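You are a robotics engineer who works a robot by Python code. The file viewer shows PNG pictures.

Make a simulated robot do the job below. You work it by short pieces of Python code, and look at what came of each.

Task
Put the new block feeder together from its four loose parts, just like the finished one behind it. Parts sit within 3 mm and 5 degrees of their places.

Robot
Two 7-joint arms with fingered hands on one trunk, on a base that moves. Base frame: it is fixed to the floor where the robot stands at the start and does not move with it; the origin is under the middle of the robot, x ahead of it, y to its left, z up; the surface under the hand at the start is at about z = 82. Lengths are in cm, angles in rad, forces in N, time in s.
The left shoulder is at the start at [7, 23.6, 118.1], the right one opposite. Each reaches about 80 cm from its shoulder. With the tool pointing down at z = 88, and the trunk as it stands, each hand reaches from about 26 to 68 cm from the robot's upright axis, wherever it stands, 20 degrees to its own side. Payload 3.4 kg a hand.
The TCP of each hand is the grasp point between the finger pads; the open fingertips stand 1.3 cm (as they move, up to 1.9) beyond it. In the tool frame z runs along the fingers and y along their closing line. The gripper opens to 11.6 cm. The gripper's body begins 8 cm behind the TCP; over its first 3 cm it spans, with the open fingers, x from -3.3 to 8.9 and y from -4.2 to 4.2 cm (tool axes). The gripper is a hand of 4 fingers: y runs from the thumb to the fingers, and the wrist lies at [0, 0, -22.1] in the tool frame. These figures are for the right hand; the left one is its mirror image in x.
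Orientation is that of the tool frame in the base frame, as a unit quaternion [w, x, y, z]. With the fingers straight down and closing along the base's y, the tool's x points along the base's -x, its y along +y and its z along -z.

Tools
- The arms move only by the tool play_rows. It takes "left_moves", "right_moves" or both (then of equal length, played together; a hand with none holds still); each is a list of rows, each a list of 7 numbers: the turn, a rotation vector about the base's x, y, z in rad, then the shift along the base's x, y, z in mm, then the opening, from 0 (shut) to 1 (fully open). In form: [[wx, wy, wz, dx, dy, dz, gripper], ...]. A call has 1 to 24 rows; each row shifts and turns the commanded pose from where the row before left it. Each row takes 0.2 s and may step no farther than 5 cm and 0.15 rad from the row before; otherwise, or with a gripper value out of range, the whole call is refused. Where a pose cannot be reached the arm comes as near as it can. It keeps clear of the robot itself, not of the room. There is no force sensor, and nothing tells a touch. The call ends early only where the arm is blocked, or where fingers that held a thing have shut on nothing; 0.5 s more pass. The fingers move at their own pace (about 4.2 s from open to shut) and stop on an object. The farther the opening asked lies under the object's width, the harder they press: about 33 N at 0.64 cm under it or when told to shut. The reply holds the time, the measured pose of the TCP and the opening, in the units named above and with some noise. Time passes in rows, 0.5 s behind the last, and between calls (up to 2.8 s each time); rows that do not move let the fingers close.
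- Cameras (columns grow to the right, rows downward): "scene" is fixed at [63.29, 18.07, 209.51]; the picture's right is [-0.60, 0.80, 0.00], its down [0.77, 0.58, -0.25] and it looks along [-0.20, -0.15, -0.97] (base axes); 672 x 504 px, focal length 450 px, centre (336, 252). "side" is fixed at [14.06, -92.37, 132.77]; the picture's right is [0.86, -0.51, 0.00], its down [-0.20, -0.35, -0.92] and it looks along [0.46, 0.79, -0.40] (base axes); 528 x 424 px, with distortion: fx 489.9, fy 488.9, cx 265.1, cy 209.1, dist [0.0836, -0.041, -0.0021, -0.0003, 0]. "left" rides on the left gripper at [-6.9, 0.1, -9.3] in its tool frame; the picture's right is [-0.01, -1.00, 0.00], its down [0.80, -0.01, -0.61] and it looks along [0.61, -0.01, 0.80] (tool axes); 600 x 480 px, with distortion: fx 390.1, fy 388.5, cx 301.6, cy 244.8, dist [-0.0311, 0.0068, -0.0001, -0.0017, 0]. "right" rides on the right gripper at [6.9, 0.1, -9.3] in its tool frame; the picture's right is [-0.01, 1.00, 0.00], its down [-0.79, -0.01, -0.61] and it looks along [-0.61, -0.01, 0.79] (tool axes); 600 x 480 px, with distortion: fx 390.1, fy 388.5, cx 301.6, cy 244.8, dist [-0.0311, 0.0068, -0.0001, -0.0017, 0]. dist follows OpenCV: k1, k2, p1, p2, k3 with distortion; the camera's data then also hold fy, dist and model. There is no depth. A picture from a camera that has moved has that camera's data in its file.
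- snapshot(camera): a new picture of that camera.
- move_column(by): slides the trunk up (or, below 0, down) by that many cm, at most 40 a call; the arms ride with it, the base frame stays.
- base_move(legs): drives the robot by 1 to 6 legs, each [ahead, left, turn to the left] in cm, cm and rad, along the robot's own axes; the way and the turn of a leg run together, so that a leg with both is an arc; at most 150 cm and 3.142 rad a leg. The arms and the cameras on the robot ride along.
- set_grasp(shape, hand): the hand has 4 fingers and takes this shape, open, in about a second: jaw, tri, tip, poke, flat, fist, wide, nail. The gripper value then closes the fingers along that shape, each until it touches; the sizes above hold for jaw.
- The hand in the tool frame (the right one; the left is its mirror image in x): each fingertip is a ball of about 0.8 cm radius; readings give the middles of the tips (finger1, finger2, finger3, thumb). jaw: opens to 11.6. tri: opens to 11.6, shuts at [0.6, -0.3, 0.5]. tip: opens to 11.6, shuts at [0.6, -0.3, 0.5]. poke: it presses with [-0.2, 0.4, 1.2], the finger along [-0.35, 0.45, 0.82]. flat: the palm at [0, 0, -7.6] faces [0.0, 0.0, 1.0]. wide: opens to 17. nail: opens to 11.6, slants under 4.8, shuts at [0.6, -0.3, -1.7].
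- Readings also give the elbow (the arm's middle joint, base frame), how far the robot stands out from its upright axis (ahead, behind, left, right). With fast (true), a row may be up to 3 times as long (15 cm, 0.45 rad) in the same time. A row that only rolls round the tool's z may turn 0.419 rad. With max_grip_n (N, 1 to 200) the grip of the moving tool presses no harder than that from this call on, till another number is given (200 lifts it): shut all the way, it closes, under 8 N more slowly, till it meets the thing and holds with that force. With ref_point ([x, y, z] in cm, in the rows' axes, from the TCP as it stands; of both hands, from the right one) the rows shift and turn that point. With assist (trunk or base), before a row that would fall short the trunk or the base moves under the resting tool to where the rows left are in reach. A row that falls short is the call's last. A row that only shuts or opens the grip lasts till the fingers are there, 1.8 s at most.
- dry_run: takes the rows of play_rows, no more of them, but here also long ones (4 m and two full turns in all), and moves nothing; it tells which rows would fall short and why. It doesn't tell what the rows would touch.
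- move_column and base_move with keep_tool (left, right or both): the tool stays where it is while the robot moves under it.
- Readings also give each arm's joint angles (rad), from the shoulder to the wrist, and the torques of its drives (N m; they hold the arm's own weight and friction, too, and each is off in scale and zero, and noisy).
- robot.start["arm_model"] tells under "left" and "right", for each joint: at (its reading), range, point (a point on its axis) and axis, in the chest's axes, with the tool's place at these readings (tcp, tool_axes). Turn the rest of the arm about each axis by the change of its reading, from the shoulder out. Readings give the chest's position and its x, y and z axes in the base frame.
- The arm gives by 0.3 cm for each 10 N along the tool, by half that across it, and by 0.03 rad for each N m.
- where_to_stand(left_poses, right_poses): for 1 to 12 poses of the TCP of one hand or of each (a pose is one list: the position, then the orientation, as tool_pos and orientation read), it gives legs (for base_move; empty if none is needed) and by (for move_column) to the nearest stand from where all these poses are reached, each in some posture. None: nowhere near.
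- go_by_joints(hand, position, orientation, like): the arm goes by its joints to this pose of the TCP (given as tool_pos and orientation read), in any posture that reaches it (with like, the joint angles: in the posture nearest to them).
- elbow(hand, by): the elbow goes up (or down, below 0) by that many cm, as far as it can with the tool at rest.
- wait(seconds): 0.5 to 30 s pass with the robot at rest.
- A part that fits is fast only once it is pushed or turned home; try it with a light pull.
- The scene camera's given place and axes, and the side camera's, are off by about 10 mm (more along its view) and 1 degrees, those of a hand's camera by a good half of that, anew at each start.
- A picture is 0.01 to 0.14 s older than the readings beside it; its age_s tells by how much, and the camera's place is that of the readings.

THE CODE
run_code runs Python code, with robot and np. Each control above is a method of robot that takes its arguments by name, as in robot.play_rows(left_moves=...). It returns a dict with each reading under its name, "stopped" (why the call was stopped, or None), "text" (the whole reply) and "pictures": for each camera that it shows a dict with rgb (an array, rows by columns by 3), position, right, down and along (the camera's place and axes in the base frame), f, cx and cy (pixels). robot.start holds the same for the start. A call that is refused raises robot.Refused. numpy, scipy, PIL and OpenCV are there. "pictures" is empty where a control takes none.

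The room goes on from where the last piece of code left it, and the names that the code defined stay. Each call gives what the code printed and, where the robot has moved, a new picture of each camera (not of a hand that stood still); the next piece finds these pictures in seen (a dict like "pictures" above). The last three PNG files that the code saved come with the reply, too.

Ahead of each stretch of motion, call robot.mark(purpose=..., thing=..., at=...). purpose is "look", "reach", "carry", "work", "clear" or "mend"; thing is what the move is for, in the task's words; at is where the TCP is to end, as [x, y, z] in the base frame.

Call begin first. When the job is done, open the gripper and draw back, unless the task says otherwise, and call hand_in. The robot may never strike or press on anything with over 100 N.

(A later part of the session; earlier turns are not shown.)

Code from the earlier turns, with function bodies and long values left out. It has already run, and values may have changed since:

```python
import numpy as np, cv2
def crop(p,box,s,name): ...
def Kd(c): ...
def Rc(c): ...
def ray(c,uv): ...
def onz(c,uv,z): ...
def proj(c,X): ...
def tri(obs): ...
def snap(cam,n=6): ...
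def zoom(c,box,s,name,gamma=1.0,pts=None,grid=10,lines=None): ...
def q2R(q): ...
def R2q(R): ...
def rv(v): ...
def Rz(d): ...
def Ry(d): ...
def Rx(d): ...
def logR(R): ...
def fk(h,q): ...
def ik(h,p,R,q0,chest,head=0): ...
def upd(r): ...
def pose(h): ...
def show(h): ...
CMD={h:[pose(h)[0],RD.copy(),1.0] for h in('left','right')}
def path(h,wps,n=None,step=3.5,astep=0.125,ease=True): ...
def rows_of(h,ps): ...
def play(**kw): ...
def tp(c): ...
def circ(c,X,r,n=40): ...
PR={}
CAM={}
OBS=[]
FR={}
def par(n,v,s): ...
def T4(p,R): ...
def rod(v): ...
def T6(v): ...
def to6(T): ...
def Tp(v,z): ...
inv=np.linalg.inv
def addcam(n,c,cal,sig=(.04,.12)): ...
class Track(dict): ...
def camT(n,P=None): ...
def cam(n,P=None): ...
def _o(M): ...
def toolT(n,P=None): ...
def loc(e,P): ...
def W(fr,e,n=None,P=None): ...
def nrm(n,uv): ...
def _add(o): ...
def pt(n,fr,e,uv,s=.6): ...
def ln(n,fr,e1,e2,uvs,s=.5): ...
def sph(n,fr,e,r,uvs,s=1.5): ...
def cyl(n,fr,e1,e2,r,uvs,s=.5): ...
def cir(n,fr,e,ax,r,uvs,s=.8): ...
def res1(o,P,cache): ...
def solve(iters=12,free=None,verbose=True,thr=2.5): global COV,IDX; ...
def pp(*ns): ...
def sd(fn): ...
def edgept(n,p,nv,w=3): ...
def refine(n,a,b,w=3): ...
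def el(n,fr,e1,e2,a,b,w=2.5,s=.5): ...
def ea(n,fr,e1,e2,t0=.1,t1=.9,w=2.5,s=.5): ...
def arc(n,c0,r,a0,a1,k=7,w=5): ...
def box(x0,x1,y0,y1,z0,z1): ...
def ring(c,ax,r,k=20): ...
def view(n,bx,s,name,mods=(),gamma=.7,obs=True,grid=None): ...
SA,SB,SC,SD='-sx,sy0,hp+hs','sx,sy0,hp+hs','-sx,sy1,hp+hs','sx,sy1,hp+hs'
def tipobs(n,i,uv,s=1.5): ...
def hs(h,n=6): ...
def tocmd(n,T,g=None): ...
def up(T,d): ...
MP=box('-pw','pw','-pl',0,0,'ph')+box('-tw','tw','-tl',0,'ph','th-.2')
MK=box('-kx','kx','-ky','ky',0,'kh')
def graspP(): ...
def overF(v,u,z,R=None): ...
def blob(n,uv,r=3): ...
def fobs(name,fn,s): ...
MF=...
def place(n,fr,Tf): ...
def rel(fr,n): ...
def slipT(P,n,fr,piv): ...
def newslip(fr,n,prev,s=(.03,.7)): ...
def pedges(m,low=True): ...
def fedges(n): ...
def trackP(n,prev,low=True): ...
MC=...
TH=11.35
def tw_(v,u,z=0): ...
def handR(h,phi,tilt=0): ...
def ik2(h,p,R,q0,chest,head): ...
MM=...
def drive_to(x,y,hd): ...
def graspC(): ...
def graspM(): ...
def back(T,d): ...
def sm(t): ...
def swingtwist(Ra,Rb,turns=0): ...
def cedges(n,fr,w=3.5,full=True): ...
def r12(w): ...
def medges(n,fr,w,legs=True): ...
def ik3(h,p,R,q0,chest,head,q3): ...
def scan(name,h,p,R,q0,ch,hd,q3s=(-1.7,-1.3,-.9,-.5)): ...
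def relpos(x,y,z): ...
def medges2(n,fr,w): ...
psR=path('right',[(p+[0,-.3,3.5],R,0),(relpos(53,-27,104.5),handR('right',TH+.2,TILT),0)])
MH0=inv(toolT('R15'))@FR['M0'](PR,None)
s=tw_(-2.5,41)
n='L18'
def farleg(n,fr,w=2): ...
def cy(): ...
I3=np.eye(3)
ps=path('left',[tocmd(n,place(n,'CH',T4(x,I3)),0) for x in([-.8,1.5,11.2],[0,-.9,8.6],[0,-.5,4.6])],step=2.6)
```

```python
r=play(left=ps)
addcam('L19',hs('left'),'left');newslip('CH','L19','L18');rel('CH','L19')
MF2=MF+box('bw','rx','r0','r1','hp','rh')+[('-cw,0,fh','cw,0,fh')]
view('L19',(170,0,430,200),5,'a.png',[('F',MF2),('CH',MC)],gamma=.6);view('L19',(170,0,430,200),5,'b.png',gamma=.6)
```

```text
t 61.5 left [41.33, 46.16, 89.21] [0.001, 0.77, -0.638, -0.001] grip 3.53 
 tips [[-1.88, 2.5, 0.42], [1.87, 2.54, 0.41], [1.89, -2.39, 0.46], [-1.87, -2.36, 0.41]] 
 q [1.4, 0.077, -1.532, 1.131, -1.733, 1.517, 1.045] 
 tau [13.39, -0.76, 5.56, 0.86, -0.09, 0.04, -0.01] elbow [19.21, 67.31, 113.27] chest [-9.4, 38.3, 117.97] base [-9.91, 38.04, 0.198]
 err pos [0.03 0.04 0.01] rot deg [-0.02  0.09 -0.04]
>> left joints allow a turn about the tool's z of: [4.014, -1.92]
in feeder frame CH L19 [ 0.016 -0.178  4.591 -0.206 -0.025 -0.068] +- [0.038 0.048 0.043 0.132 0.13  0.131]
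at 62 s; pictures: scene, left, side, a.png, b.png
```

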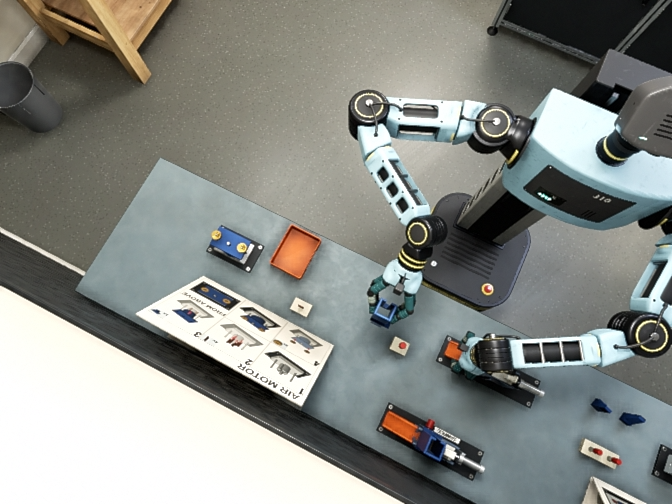

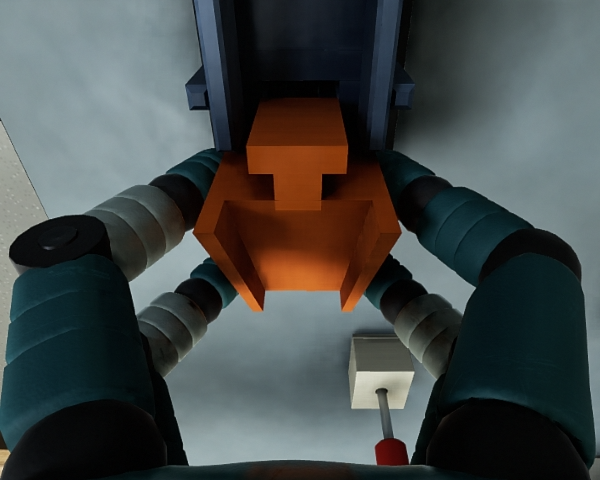

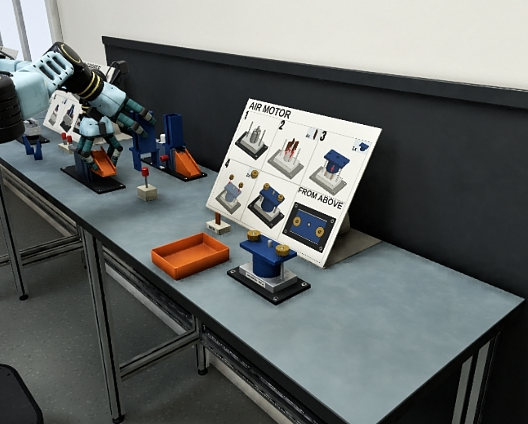

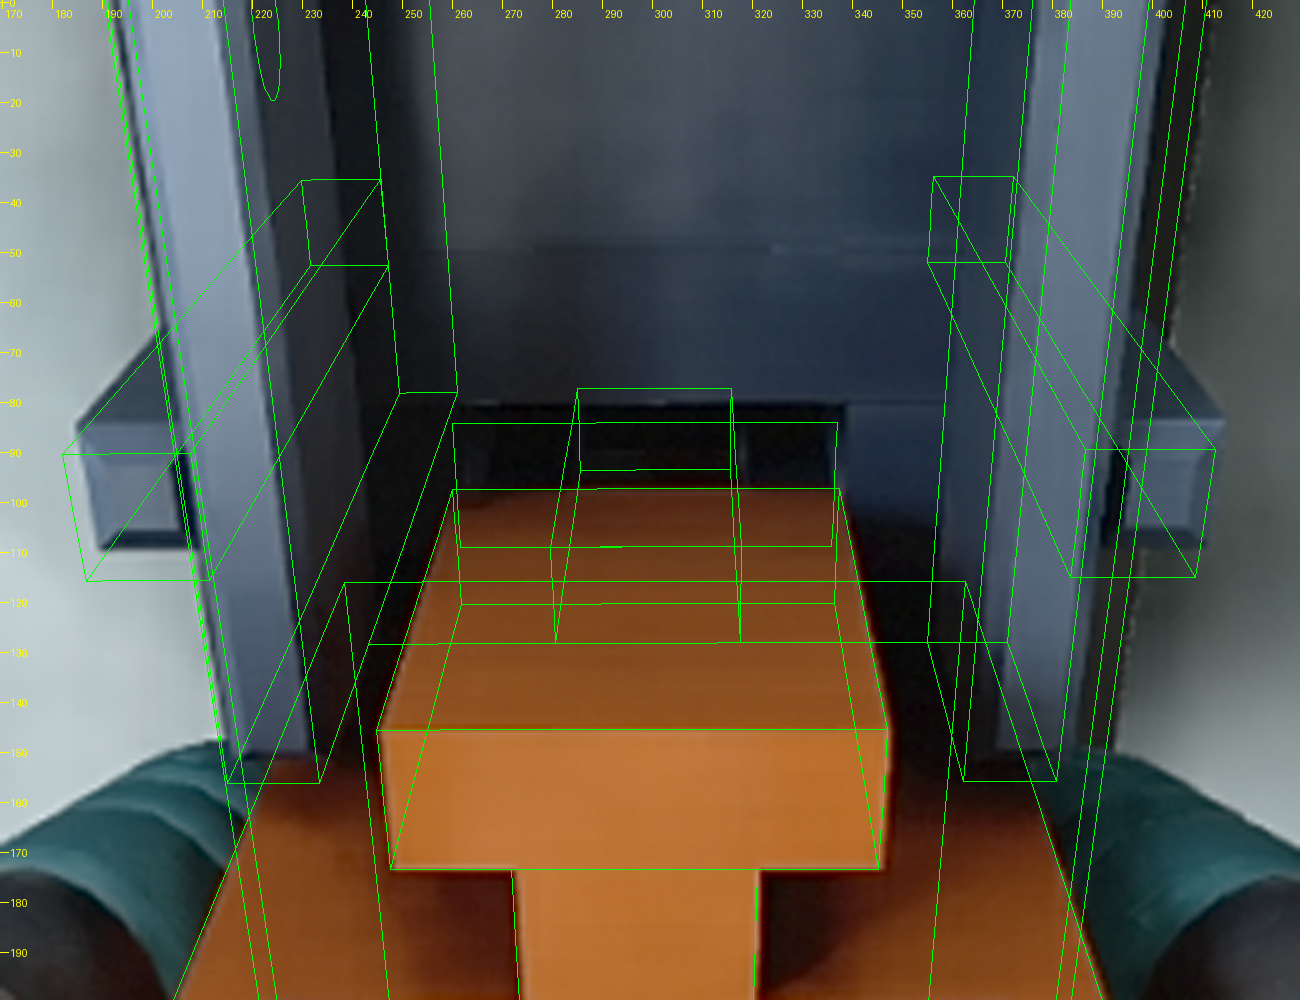

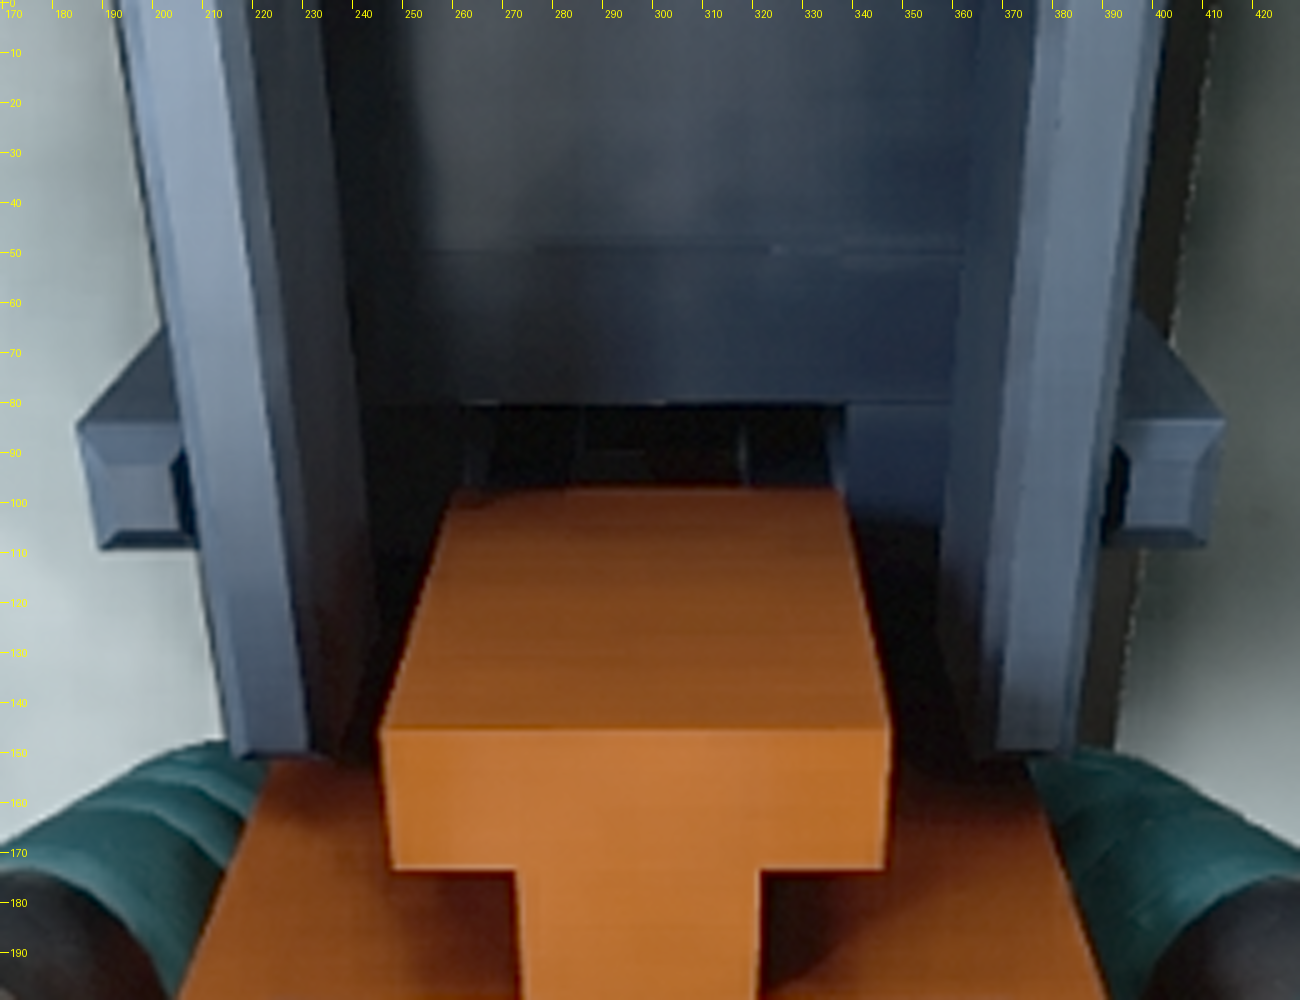

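```python
n='L19'
for e,uv in [('-rx,r1,rh-.15',(184.8,84)),('rx,r1,rh-.15',(414.7,83.3)),('-rx,r0,rh-.15',(189,109.6)),('rx,r0,rh-.15',(410.7,109))]: pt(n,'F',e,uv,.8)
solve(verbose=False)
def cedges2(n,w=2,tmin=.15,bottom=True):
    E=[('-tq,t2,ct','tq,t2,ct',.1,.9),('-cwi,-cl,cg','cwi,-cl,cg',.15,.85)]
    if bottom:E+=[('-tq,t2,tb','tq,t2,tb',.35,.92)]
    for s in('-',''):
        E+=[(f'{s}tq,t1,ct',f'{s}tq,t2,ct',.15,.7),(f'{s}tn,0,ct',f'{s}tn,t1,ct',.3,.85),(f'{s}tn,t1,ct',f'{s}tq,t1,ct',.2,.8),(f'{s}cx,0,0',f'{s}cx,0,cb',.75,.95),(f'{s}cx,0,cb',f'{s}cx,-cl,cf',.05,.9)]
        if tmin<.7:E+=[(f'{s}tq,t2,tb',f'{s}tq,t2,ct',tmin,.9)]
    for a,b,t0_,t1_ in E: ea(n,'CH',a,b,t0_,t1_,w=w)
def fedges2(n,w=2,slot=True):
    for s in('-',''):
        ea(n,'F',f'{s}(cw+.1),.3,bh',f'{s}(cw+.1),3,bh',0,1,w=w);ea(n,'F',f'{s}rx,r0,rh-.15',f'{s}rx,r1,rh-.15',.2,.8,w=w);ea(n,'F',f'{s}rx,r0,rh-.15',f'{s}bw,r0,rh-.15',.15,.65,w=w);ea(n,'F',f'{s}rx,r1,rh-.15',f'{s}bw,r1,rh-.15',.15,.65,w=w);ea(n,'F',f'{s}rx,r1,rh-.3',f'{s}rx,r1,rh-1.5',0,1,w=w)
    ea(n,'F','bw,2.2,bh-.1','bw,3.2,bh-.1',0,1,w=w,s=.8);ea(n,'F','cw,1,fh','cw,3,fh',0,1,w=w,s=.8)
    if slot: ea(n,'F','-sw,s2,fh','sw,s2,fh',.55,.92,w=w,s=.35);ea(n,'F','sw,s2,fh','sw,s1,fh',.08,.35,w=w)
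    ea(n,'K','-kx,ky,kh','kx,ky,kh',w=3);ea(n,'K','-kx,ky,kh','-kx,-ky,kh',w=3);ea(n,'K','-kx,-ky,kh','kx,-ky,kh',.05,.45,w=3)
cedges2(n);fedges2(n);solve();pp('n_L19 sl_CH_L19 s1 s2 t1 t2 sw tq fh tb');rel('CH',n);print(cy())
def tbot(n):
    for e in('0,t2,tb','0,t2,ct'):
        a,b=sd(lambda P:(inv(FR['F'](P,None))@np.r_[W('CH',e,n,P),1])[:3]-np.array([0,P['s2']-(P['s2']-P['s1']-P['t2']+P['t1'])/2,P['fh']]));print(e,'off slot middle',a,'+-',b)
tbot(n)
view('L19',(170,0,430,200),5,'a.png',[('F',MF2),('CH',MC)],gamma=.5)
```

```text
cost 408.8 n 1429 it 2
  big L6 F ('-bw,0,hp', '-bw,0,bh') [ 0.3 -1.4]
  big L8 F ('bw,0,bh-.1', 'bw,bl,bh-.1') [1.3 0.2]
n_L19 [-0.043  0.057  0.077  0.005 -0.034 -0.025] +- [0.039 0.04  0.038 0.107 0.104 0.089]
sl_CH_L19 [-0.002 -0.007 -0.004 -0.129 -0.022  0.025] +- [0.01  0.011 0.014 0.173 0.11  0.155]
s1 0.559 +- [0.01]
s2 1.241 +- [0.01]
t1 0.634 +- [0.019]
t2 1.247 +- [0.018]
sw 1.043 +- [0.005]
tq 1.007 +- [0.006]
fh 6.135 +- [0.029]
tb 2.182 +- [0.066]
in feeder frame CH L19 [-0.038 -0.29   4.57  -0.174  0.152 -0.076] +- [0.014 0.029 0.048 0.17  0.185 0.128]
-0.04047994898978857
0,t2,tb off slot middle [-0.031 -0.242  0.613] +- [0.008 0.024 0.07 ]
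0,t2,ct off slot middle [-0.023 -0.233  3.713] +- [0.008 0.025 0.053]
at 62 s; pictures: a.png
```

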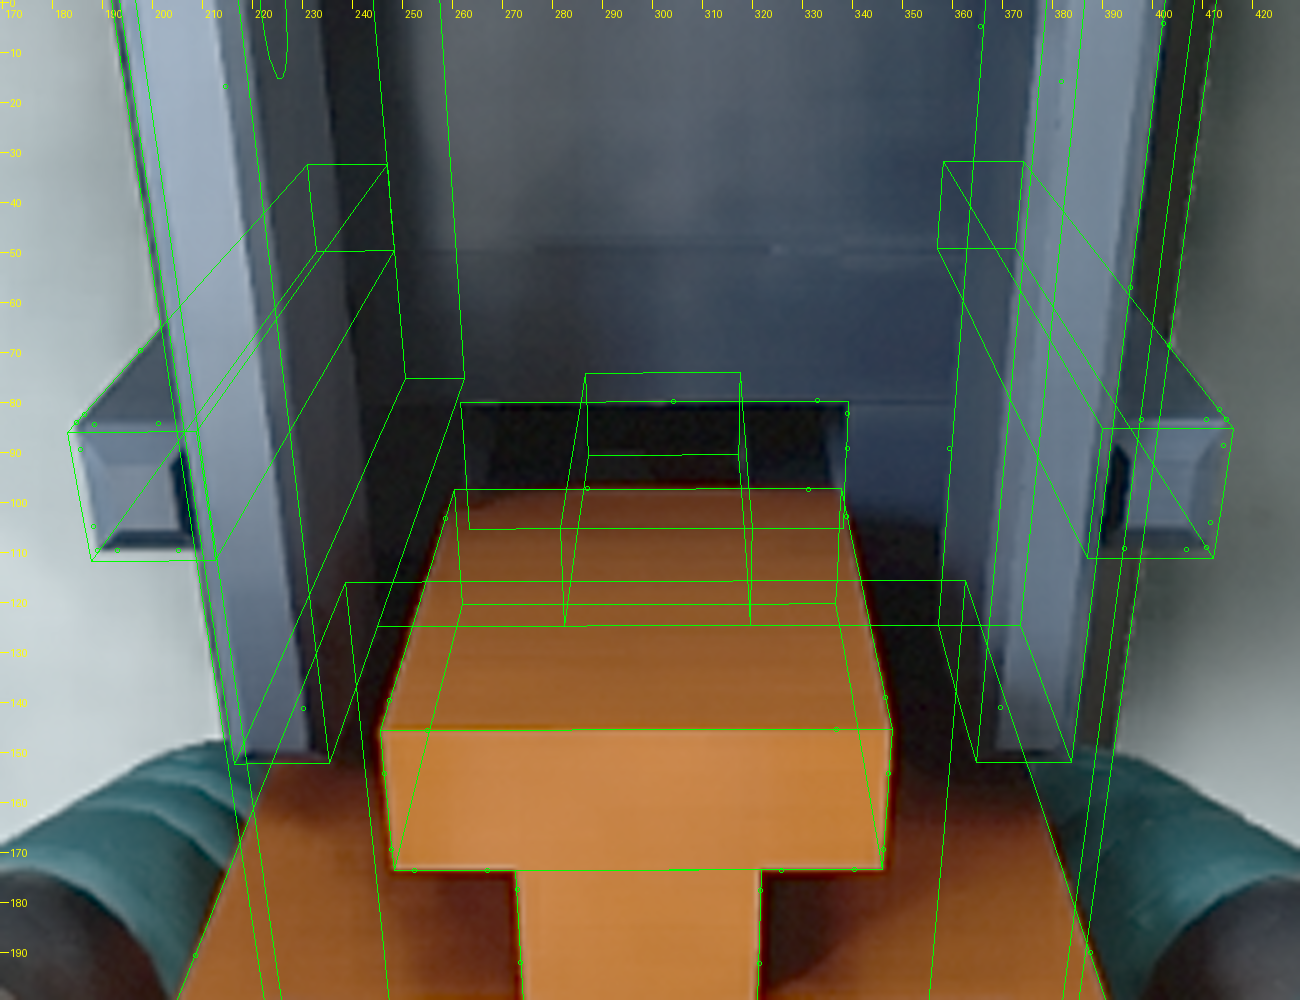

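```python
RF=Rz(PR['F'][2])
def nudge(h,ds,dR=None,g=None,**kw):
    p,R,g0=CMD[h];R2=R if dR is None else RF@rv(np.radians(dR))@RF.T@R
    return play(**{h:[(p+RF@np.array(d,float),R2,g0 if g is None else g) for d in ds]},**kw)
def trackC(n,prev,d,**kw):
    addcam(n,hs('left',8),'left');newslip('CH',n,prev)
    T=camT(prev);T[:3,3]+=RF@np.array(d);PR['n_'+n]=to6(inv(CAM[n]['T0']@T6(PR['cal_left']))@T)
    for s in('-',''):
        ea(n,'F',f'{s}rx,r0,rh-.15',f'{s}rx,r1,rh-.15',.3,.7,w=5);ea(n,'F',f'{s}rx,r0,rh-.15',f'{s}bw,r0,rh-.15',.25,.6,w=5 if s else 3,s=.5 if s else 2)
    ea(n,'K','-kx,ky,kh','kx,ky,kh',w=4);ea(n,'K','-kx,ky,kh','-kx,-ky,kh',w=4)
    solve(verbose=False);slot=kw.pop('slot',True);cedges2(n,w=3,**kw);fedges2(n,slot=slot);solve(verbose=False);cedges2(n,**kw);fedges2(n,1.5,slot=slot);solve(thr=3);pp('n_'+n,'sl_CH_'+n);rel('CH',n);tbot(n)
    view(n,(150,0,450,230),4,'a.png',[('F',MF2),('CH',MC)],gamma=.5)
r=nudge('left',[(.03,.24,-.2),(.03,.24,-.42)])
trackC('L20','L19',(.03,.24,-.42))
```

```text
t 62.3 left [41.27, 46.46, 88.72] [0.001, 0.77, -0.638, -0.001] grip 3.53 
 tips [[-1.88, 2.5, 0.42], [1.87, 2.54, 0.41], [1.89, -2.39, 0.46], [-1.87, -2.36, 0.41]] 
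 q [1.395, 0.084, -1.536, 1.134, -1.737, 1.51, 1.042] 
 tau [13.13, -0.88, 5.5, 1.09, -0.16, 0.04, 0.05] elbow [18.78, 67.57, 112.89] chest [-9.4, 38.3, 117.97] base [-9.91, 38.04, 0.198]
 err pos [-0.02  0.09 -0.06] rot deg [-0.02  0.09 -0.04]
>> left joints allow a turn about the tool's z of: [4.014, -1.92]
cost 490.7 n 1493 it 4
  big L20 F ('(cw+.1),.3,bh', '(cw+.1),3,bh') [-1.9 -2.1]
  big L20 F ('rx,r0,rh-.15', 'rx,r1,rh-.15') [-2.1 -1.3]
  big L20 F ('rx,r1,rh-.3', 'rx,r1,rh-1.5') [1.5 1.5]
n_L20 [-0.102  0.107 -0.105  0.098 -0.228 -0.039] +- [0.037 0.036 0.035 0.091 0.102 0.089]
sl_CH_L20 [ 0.     0.    -0.001 -0.017  0.012 -0.011] +- [0.01  0.011 0.014 0.185 0.111 0.154]
in feeder frame CH L20 [ 0.01  -0.026  4.286 -0.082  0.42  -0.172] +- [0.014 0.029 0.047 0.16  0.186 0.128]
0,t2,tb off slot middle [0.03  0.019 0.336] +- [0.009 0.024 0.069]
0,t2,ct off slot middle [0.053 0.024 3.438] +- [0.008 0.024 0.053]
at 62 s; pictures: scene, left, side, a.png
```

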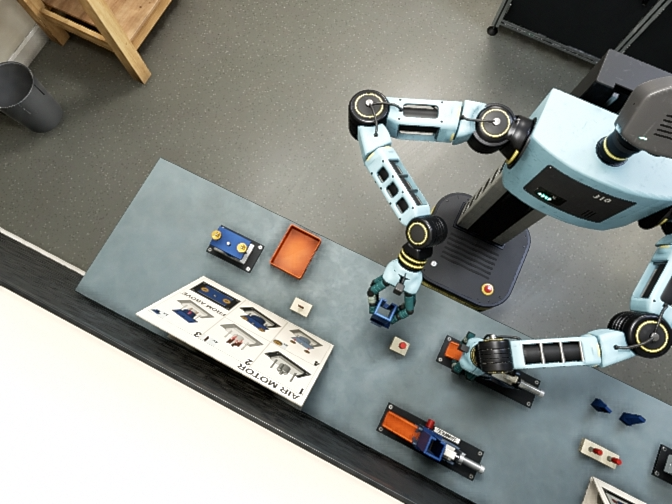

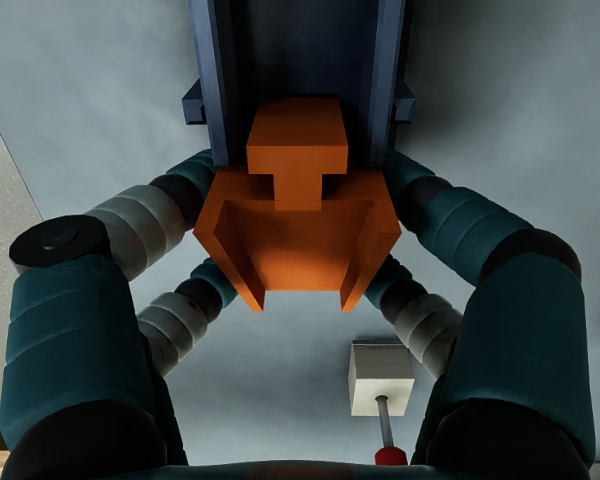

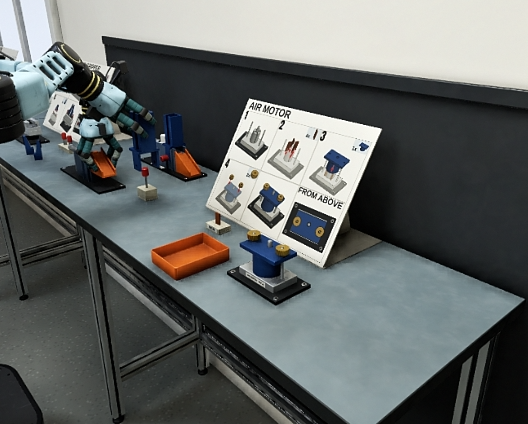

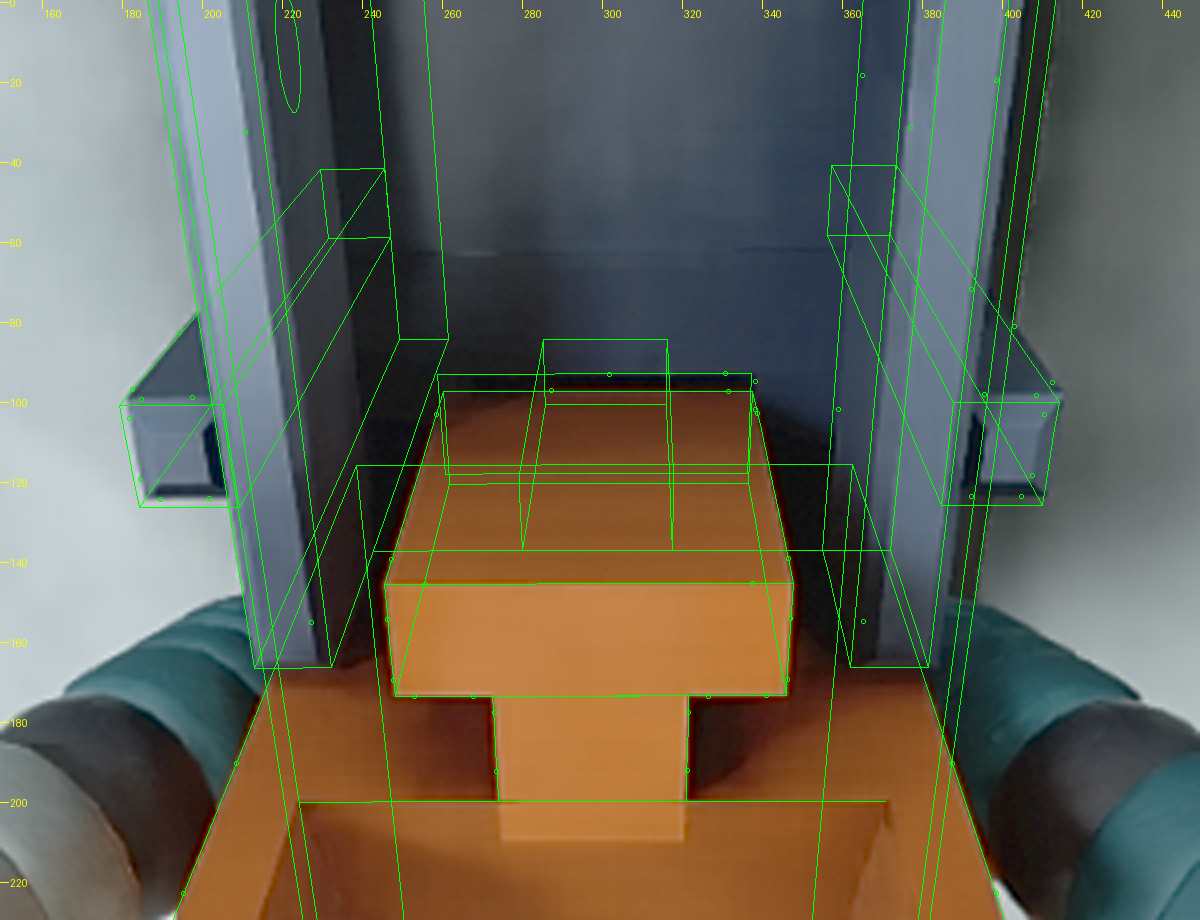

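```python
n='L20'
OBS[:]=[o for o in OBS if not(o['n']==n and o['fr']=='F')]
for e,uv in [('-rx,r1,rh-.15',(180.7,99)),('rx,r1,rh-.15',(415.5,98)),('-rx,r0,rh-.15',(185.2,124.6)),('rx,r0,rh-.15',(411.5,123.6))]: pt(n,'F',e,uv,1)
for s in('-',''): ea(n,'F',f'{s}rx,r1,rh-.3',f'{s}rx,r1,rh-1.5',0,1,w=3)
solve(verbose=False);fedges2(n,1.5);solve(thr=3);pp('n_'+n);rel('CH',n);tbot(n)
view(n,(170,50,430,180),5,'a.png',gamma=.45);view(n,(245,80,355,125),11,'b.png',gamma=.35,obs=False)
```

```text
cost 423.9 n 1501 it 2
n_L20 [-0.162  0.053 -0.003  0.    -0.033  0.038] +- [0.037 0.036 0.034 0.09  0.1   0.086]
in feeder frame CH L20 [-0.01  -0.066  4.175 -0.18   0.187 -0.097] +- [0.014 0.029 0.046 0.159 0.182 0.127]
0,t2,tb off slot middle [-0.001 -0.017  0.22 ] +- [0.009 0.024 0.069]
0,t2,ct off slot middle [ 0.009 -0.007  3.321] +- [0.007 0.024 0.052]
at 62 s; pictures: a.png, b.png
```

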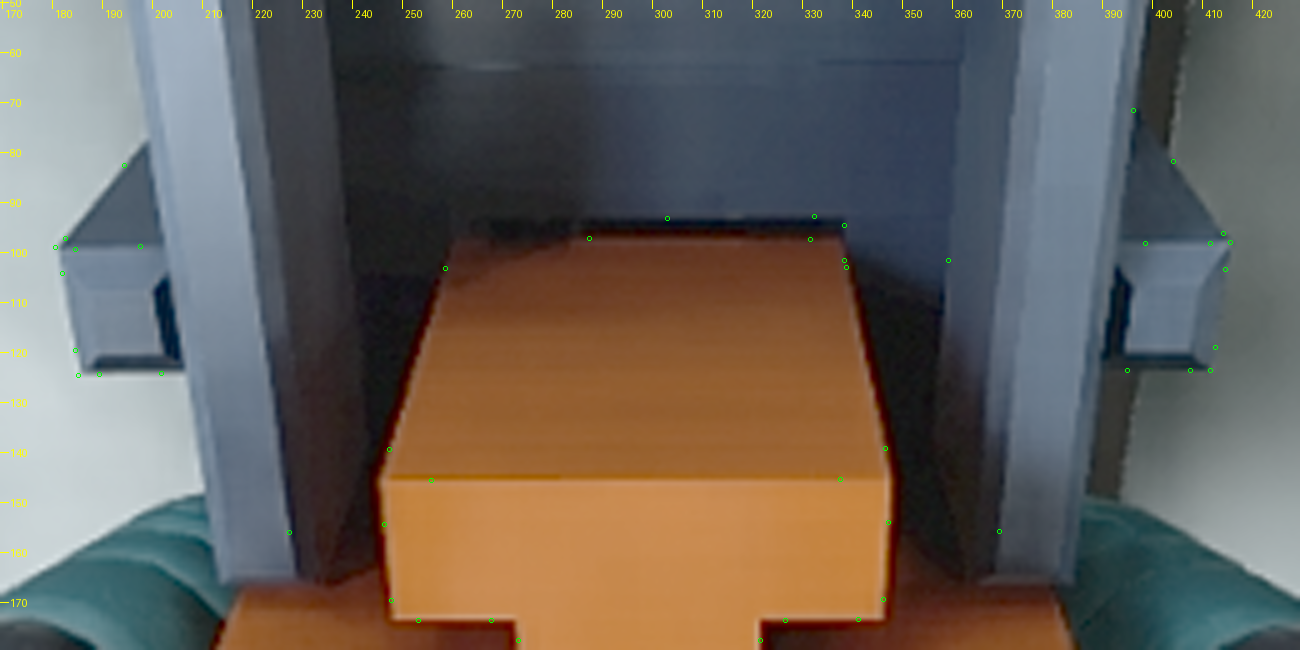

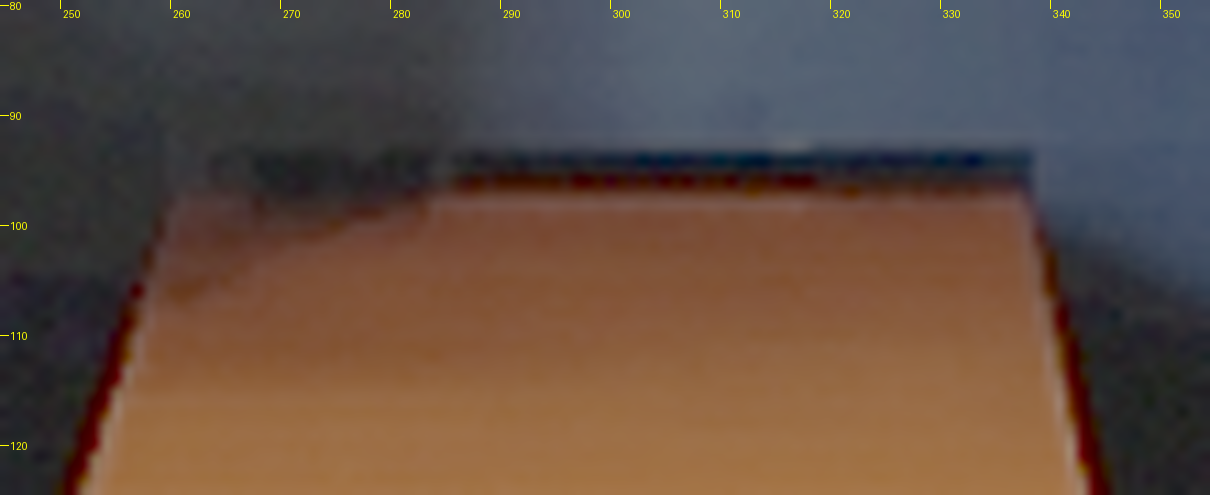

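```python
def trackC(n,prev,d,**kw):
    addcam(n,hs('left',8),'left');newslip('CH',n,prev)
    T=camT(prev);T[:3,3]+=RF@np.array(d);PR['n_'+n]=to6(inv(CAM[n]['T0']@T6(PR['cal_left']))@T)
    for s in('-',''):
        ea(n,'F',f'{s}rx,r1,rh-.3',f'{s}rx,r1,rh-1.5',0,1,w=5)
    ea(n,'F','-rx,r0,rh-.15','-rx,r1,rh-.15',.3,.7,w=5);ea(n,'F','-rx,r0,rh-.15','-bw,r0,rh-.15',.25,.6,w=5)
    ea(n,'K','-kx,ky,kh','kx,ky,kh',w=4);ea(n,'K','-kx,ky,kh','-kx,-ky,kh',w=4)
    solve(verbose=False);slot=kw.pop('slot',True);cedges2(n,w=3,**kw);fedges2(n,slot=slot);solve(verbose=False);cedges2(n,**kw);fedges2(n,1.5,slot=slot);solve(thr=3);pp('n_'+n,'sl_CH_'+n);rel('CH',n);tbot(n)
    view(n,(130,0,470,260),3.5,'a.png',[('F',MF2),('CH',MC)],gamma=.5)
r=nudge('left',[(0,.01,-.2),(0,.01,-.4),(0,.01,-.6)])
trackC('L21','L20',(0,.01,-.6),slot=False,bottom=False,tmin=.3)
```

```text
t 63.4 left [41.3, 46.49, 88.18] [0.001, 0.77, -0.638, -0.001] grip 3.53 
 tips [[-1.88, 2.5, 0.42], [1.87, 2.54, 0.41], [1.89, -2.39, 0.46], [-1.87, -2.36, 0.41]] 
 q [1.384, 0.082, -1.543, 1.131, -1.744, 1.501, 1.042] 
 tau [12.86, -0.79, 5.34, 1.2, -0.01, 0.08, 0.07] elbow [18.68, 67.62, 112.94] chest [-9.4, 38.3, 117.97] base [-9.91, 38.04, 0.198]
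 err pos [ 0.02  0.11 -0.  ] rot deg [-0.02  0.09 -0.04]
>> left joints allow a turn about the tool's z of: [4.014, -1.92]
cost 432.0 n 1559 it 1
n_L21 [-0.038 -0.004  0.005  0.066 -0.023  0.084] +- [0.034 0.033 0.032 0.082 0.098 0.086]
sl_CH_L21 [-0.002 -0.005  0.    -0.092 -0.028  0.027] +- [0.011 0.012 0.014 0.191 0.117 0.156]
in feeder frame CH L21 [-0.05  -0.071  3.591 -0.15   0.216 -0.146] +- [0.015 0.03  0.045 0.159 0.189 0.128]
0,t2,tb off slot middle [-0.039 -0.021 -0.362] +- [0.009 0.025 0.068]
0,t2,ct off slot middle [-0.027 -0.013  2.74 ] +- [0.006 0.024 0.051]
at 63 s; pictures: scene, left, side, a.png
```

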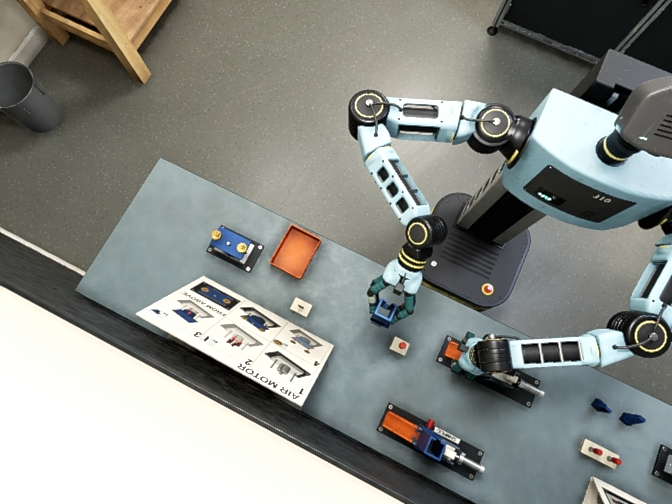

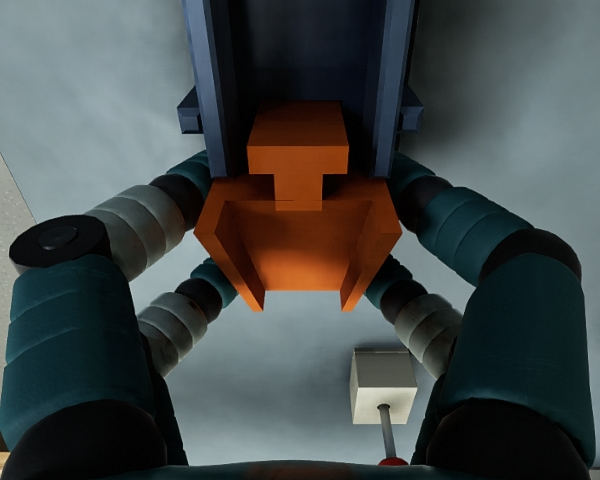

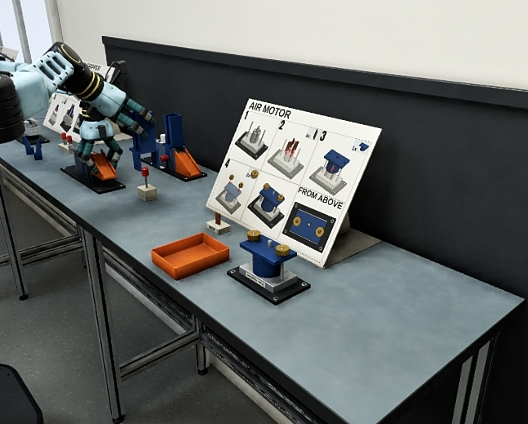

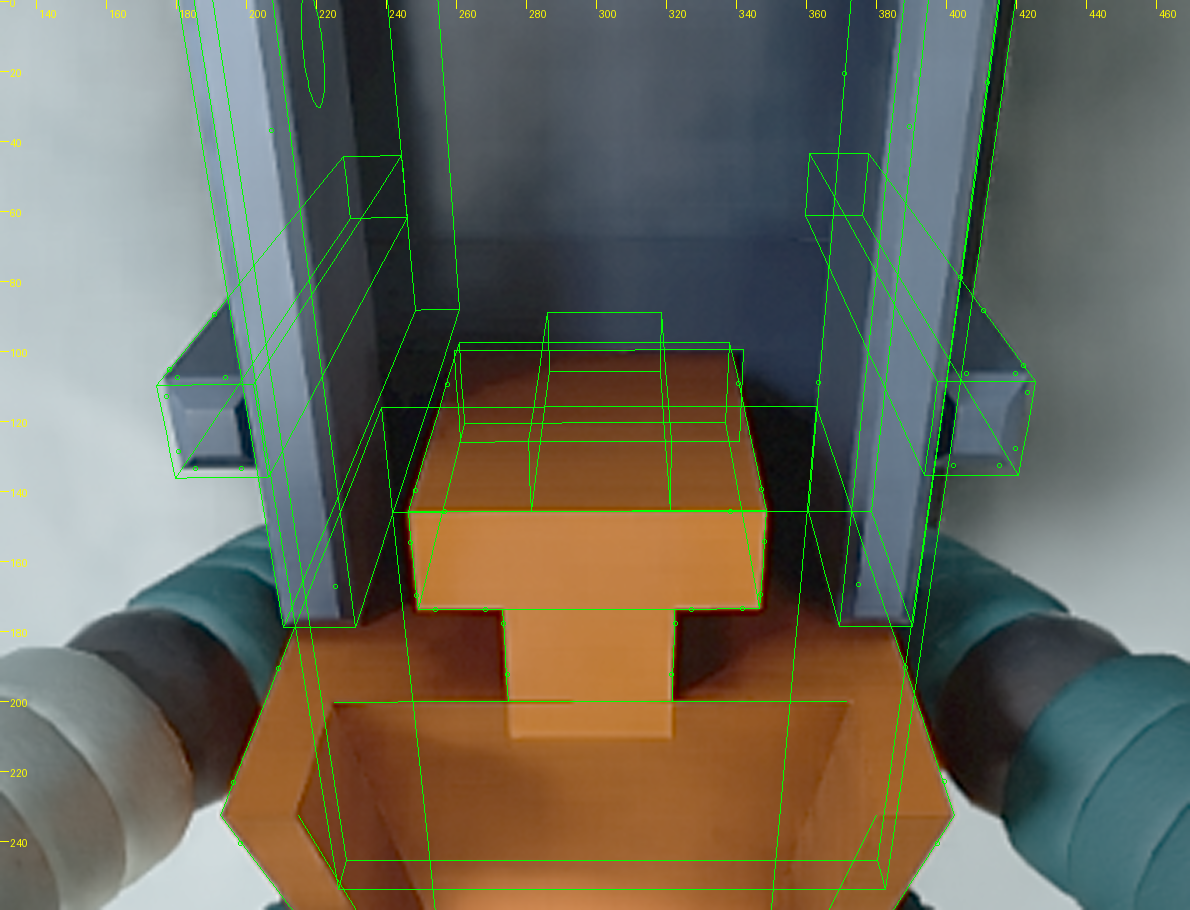

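```python
r=nudge('left',[(.04,.015,-z) for z in(.3,.75,1.25,1.75,2.2,2.6,2.85,3.02)])
n='L22';addcam(n,hs('left',8),'left');newslip('CH',n,'L21')
view(n,(100,0,500,330),3,'a.png',[('F',MF2),('CH',MC)],gamma=.5);rel('CH',n)
```

```text
t 65.3 left [41.31, 46.61, 85.37] [0.001, 0.769, -0.639, 0.001] grip 3.53 
 tips [[-1.88, 2.5, 0.42], [1.87, 2.54, 0.41], [1.89, -2.52, 0.46], [-1.87, -2.36, 0.41]] 
 q [1.34, 0.065, -1.571, 1.087, -1.77, 1.449, 1.023] 
 tau [10.49, -1.24, 3.35, 0.24, -0.08, 0.02, -0.02] elbow [18.5, 67.15, 111.65] chest [-9.6, 38.23, 117.91] base [-9.9, 38.04, 0.198]
 err pos [-0.01  0.21  0.21] rot deg [-0.16 -0.08 -0.2 ]
>> left joints allow a turn about the tool's z of: [4.014, -1.92]
in feeder frame CH L22 [ 0.048 -0.114  0.737 -0.138  0.039 -0.112] +- [0.032 0.042 0.043 0.14  0.158 0.127]
at 65 s; pictures: scene, left, side, a.png
```

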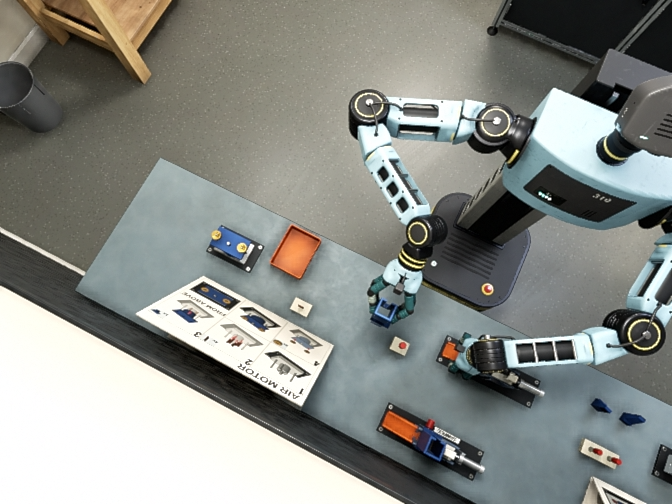

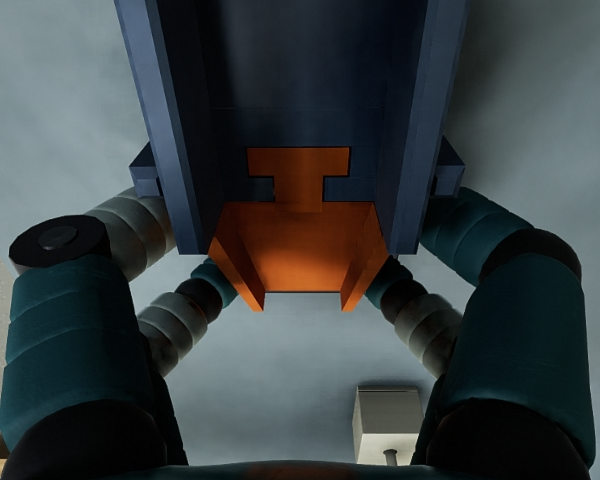

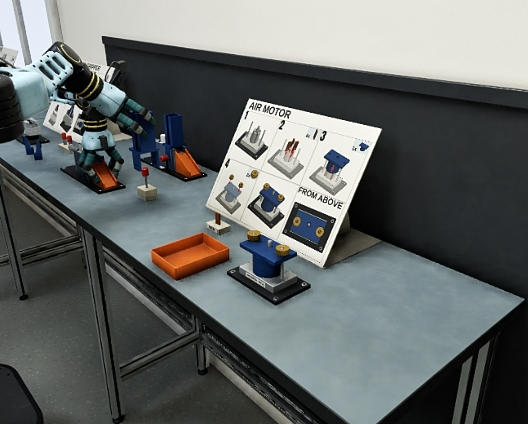

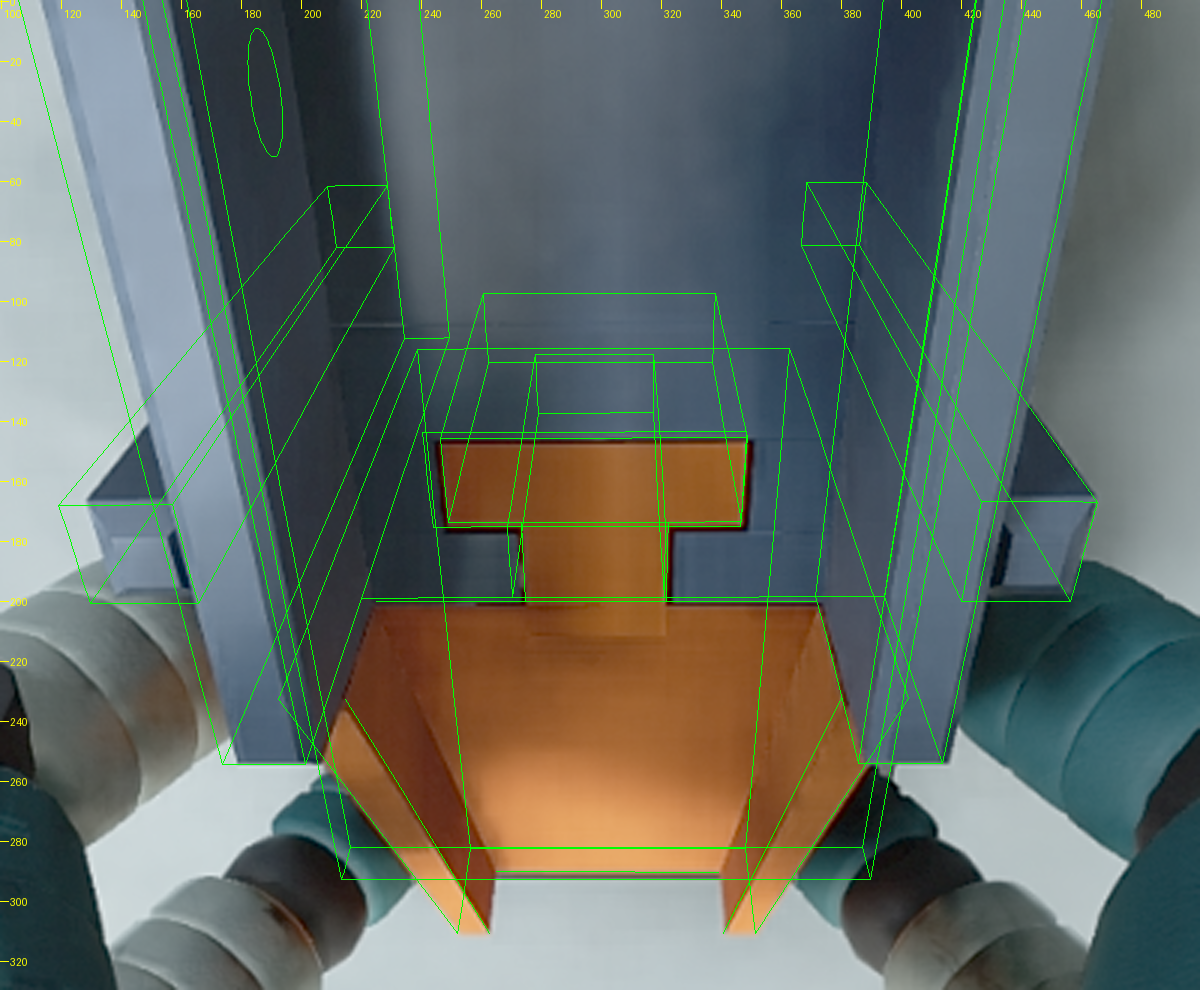

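```python
def my(): return (PR['r1']+PR['r2'])/2
p,R,_=CMD['left'];CMD['left'][2]=.52
psL=path('left',[(p+[0,0,6],R,.6),(W('F','-.5,2,13.8'),R,.75),(W('F','-4,22,13'),handR('left',101.4,-15),.9)],n=14)
CMD['left'][2]=0
n='R18'
psR=path('right',[tocmd(n,place(n,'MH',T4(x,I3)),0) for x in([0,my()-2.5,11.2],[0,my(),PR['bh']+.9])],n=15)
psL=[(p,R,.52)]+psL+[psL[-1]]*7;psR=[tuple(CMD['right'])]*7+psR
print([round(float(np.linalg.norm((a[0]-b[0])[:2]))) for a,b in zip(psL,psR)])
print(robot.dry_run(left_moves=rows_of('left',psL),right_moves=rows_of('right',psR))['text'])
print(robot.dry_run(left_moves=rows_of('left',psL)+[[0,0,0,0,0,0,.9]],right_moves=rows_of('right',psR)+[[0,0,0,0,0,-55,0]])['text'])
```

```text
[25, 25, 25, 25, 26, 28, 31, 32, 32, 32, 32, 33, 33, 33, 32, 30, 27, 25, 23, 21, 20, 19]
every row is in reach
left fingertips at the last pose, as now bent (base frame): [[29.7, 71.6, 94.1], [30.4, 68.0, 95.0], [35.3, 69.0, 95.1], [34.5, 72.5, 94.1]]
right fingertips at the last pose, as now bent (base frame): [[41.9, 50.3, 103.0], [39.4, 49.8, 100.1], [38.4, 54.7, 100.1], [40.9, 55.2, 102.9]]
every row is in reach
left fingertips at the last pose, as now bent (base frame): [[29.7, 71.6, 94.1], [30.4, 68.0, 95.0], [35.3, 69.0, 95.1], [34.5, 72.5, 94.1]]
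right fingertips at the last pose, as now bent (base frame): [[41.9, 50.3, 97.5], [39.4, 49.8, 94.6], [38.4, 54.7, 94.6], [40.9, 55.2, 97.4]]
at 65 s; pictures: scene, side
```

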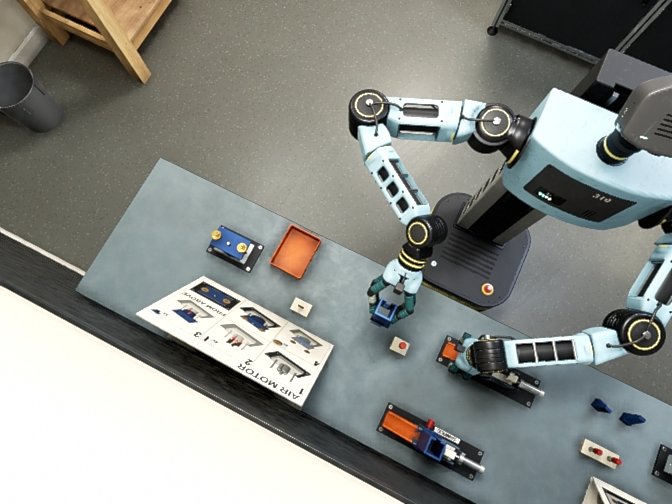

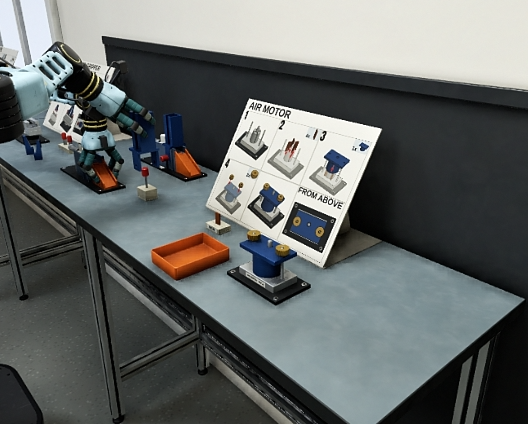

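```python
robot.mark(purpose='clear',thing='orange chute',at=psL[-1][0].round(1).tolist())
r=play(left=psL[:1])
robot.mark(purpose='carry',thing='blue magazine between the guide ribs of the new feeder (left hand draws back)',at=place('R18','MH',T4([0,my(),PR['bh']-PR['ml']],I3))[:3,3].round(1).tolist())
r=play(left=psL[1:],right=psR[1:])
addcam('L23',hs('left'),'left');addcam('R23',hs('right'),'right');newslip('MH','R23','R18');rel('MH','R23')
FR['MH23']=lambda P,n:FR['MH'](P,'R23')
FR['CF']=lambda P,n:FR['F'](P,n)@T4([0,-.04,P['hp']],np.eye(3))
MF3=MF2+box('bw','rx','r2','r3','hp','rh')
view('R23',(120,80,480,420),3.3,'a.png',[('F',MF3),('MH',MM)],gamma=.5);view('L23',(220,160,480,470),4,'b.png',[('F',MF3),('MH23',MM)],gamma=.5)
```

```text
t 66.6 left [41.33, 46.5, 85.05] [0.002, 0.77, -0.638, 0.0] grip 5.98 
 tips [[-1.88, 3.82, 0.36], [1.86, 3.76, 0.42], [1.96, -3.84, 0.46], [-1.92, -3.81, 0.42]] 
 q [1.337, 0.063, -1.571, 1.08, -1.77, 1.445, 1.021] 
 tau [13.11, -1.84, 5.12, 0.57, -0.09, 0.01, 0.0] elbow [18.66, 67.34, 111.8] chest [-9.48, 38.32, 117.92] base [-9.91, 38.04, 0.198]
 err pos [ 0.01  0.1  -0.11] rot deg [-0.18  0.08 -0.04]
>> left joints allow a turn about the tool's z of: [4.014, -1.92]
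t 71.9 left [32.54, 70.37, 94.96] [0.083, 0.767, -0.628, 0.101] grip 10.26 
 tips [[-1.92, 5.96, 0.49], [1.9, 6.06, 0.35], [1.92, -5.94, 0.42], [-1.87, -6.0, 0.4]] 
 q [1.319, 1.059, -1.307, 1.78, -1.484, 1.468, 0.7] 
 tau [10.29, 0.7, 6.19, 0.22, 0.08, -0.18, 0.02] elbow [3.12, 88.1, 114.8] chest [-9.44, 38.54, 118.05] base [-9.91, 38.04, 0.198]
 err pos [ 0.1   0.05 -0.12] rot deg [-0.03  0.02 -0.02]
t 71.9 right [39.81, 52.62, 101.71] [-0.034, 0.909, 0.092, 0.404] grip 3.52 
 tips [[1.97, 2.46, 0.4], [-1.92, 2.33, 0.4], [-1.86, -2.47, 0.34], [1.93, -2.54, 0.34]] 
 q [1.501, 0.199, -1.552, 1.854, -2.473, 1.658, 0.03] 
 tau [14.59, -0.11, 6.37, 2.75, -1.0, 0.17, -0.09] elbow [28.85, 19.59, 116.1] chest [-9.44, 38.54, 118.05] base [-9.91, 38.04, 0.198]
 err pos [-0.1   0.27  0.04] rot deg [-0.16  0.11  0.35]
>> left joints allow a turn about the tool's z of: [3.665, -2.269]
>> right joints allow a turn about the tool's z of: [3.316, -3.491]
in feeder frame MH R23 [-0.028  3.084  8.762 -0.14   0.084  0.146] +- [0.058 0.039 0.043 0.101 0.136 0.154]
at 72 s; pictures: scene, right, left, side, a.png, b.png
```

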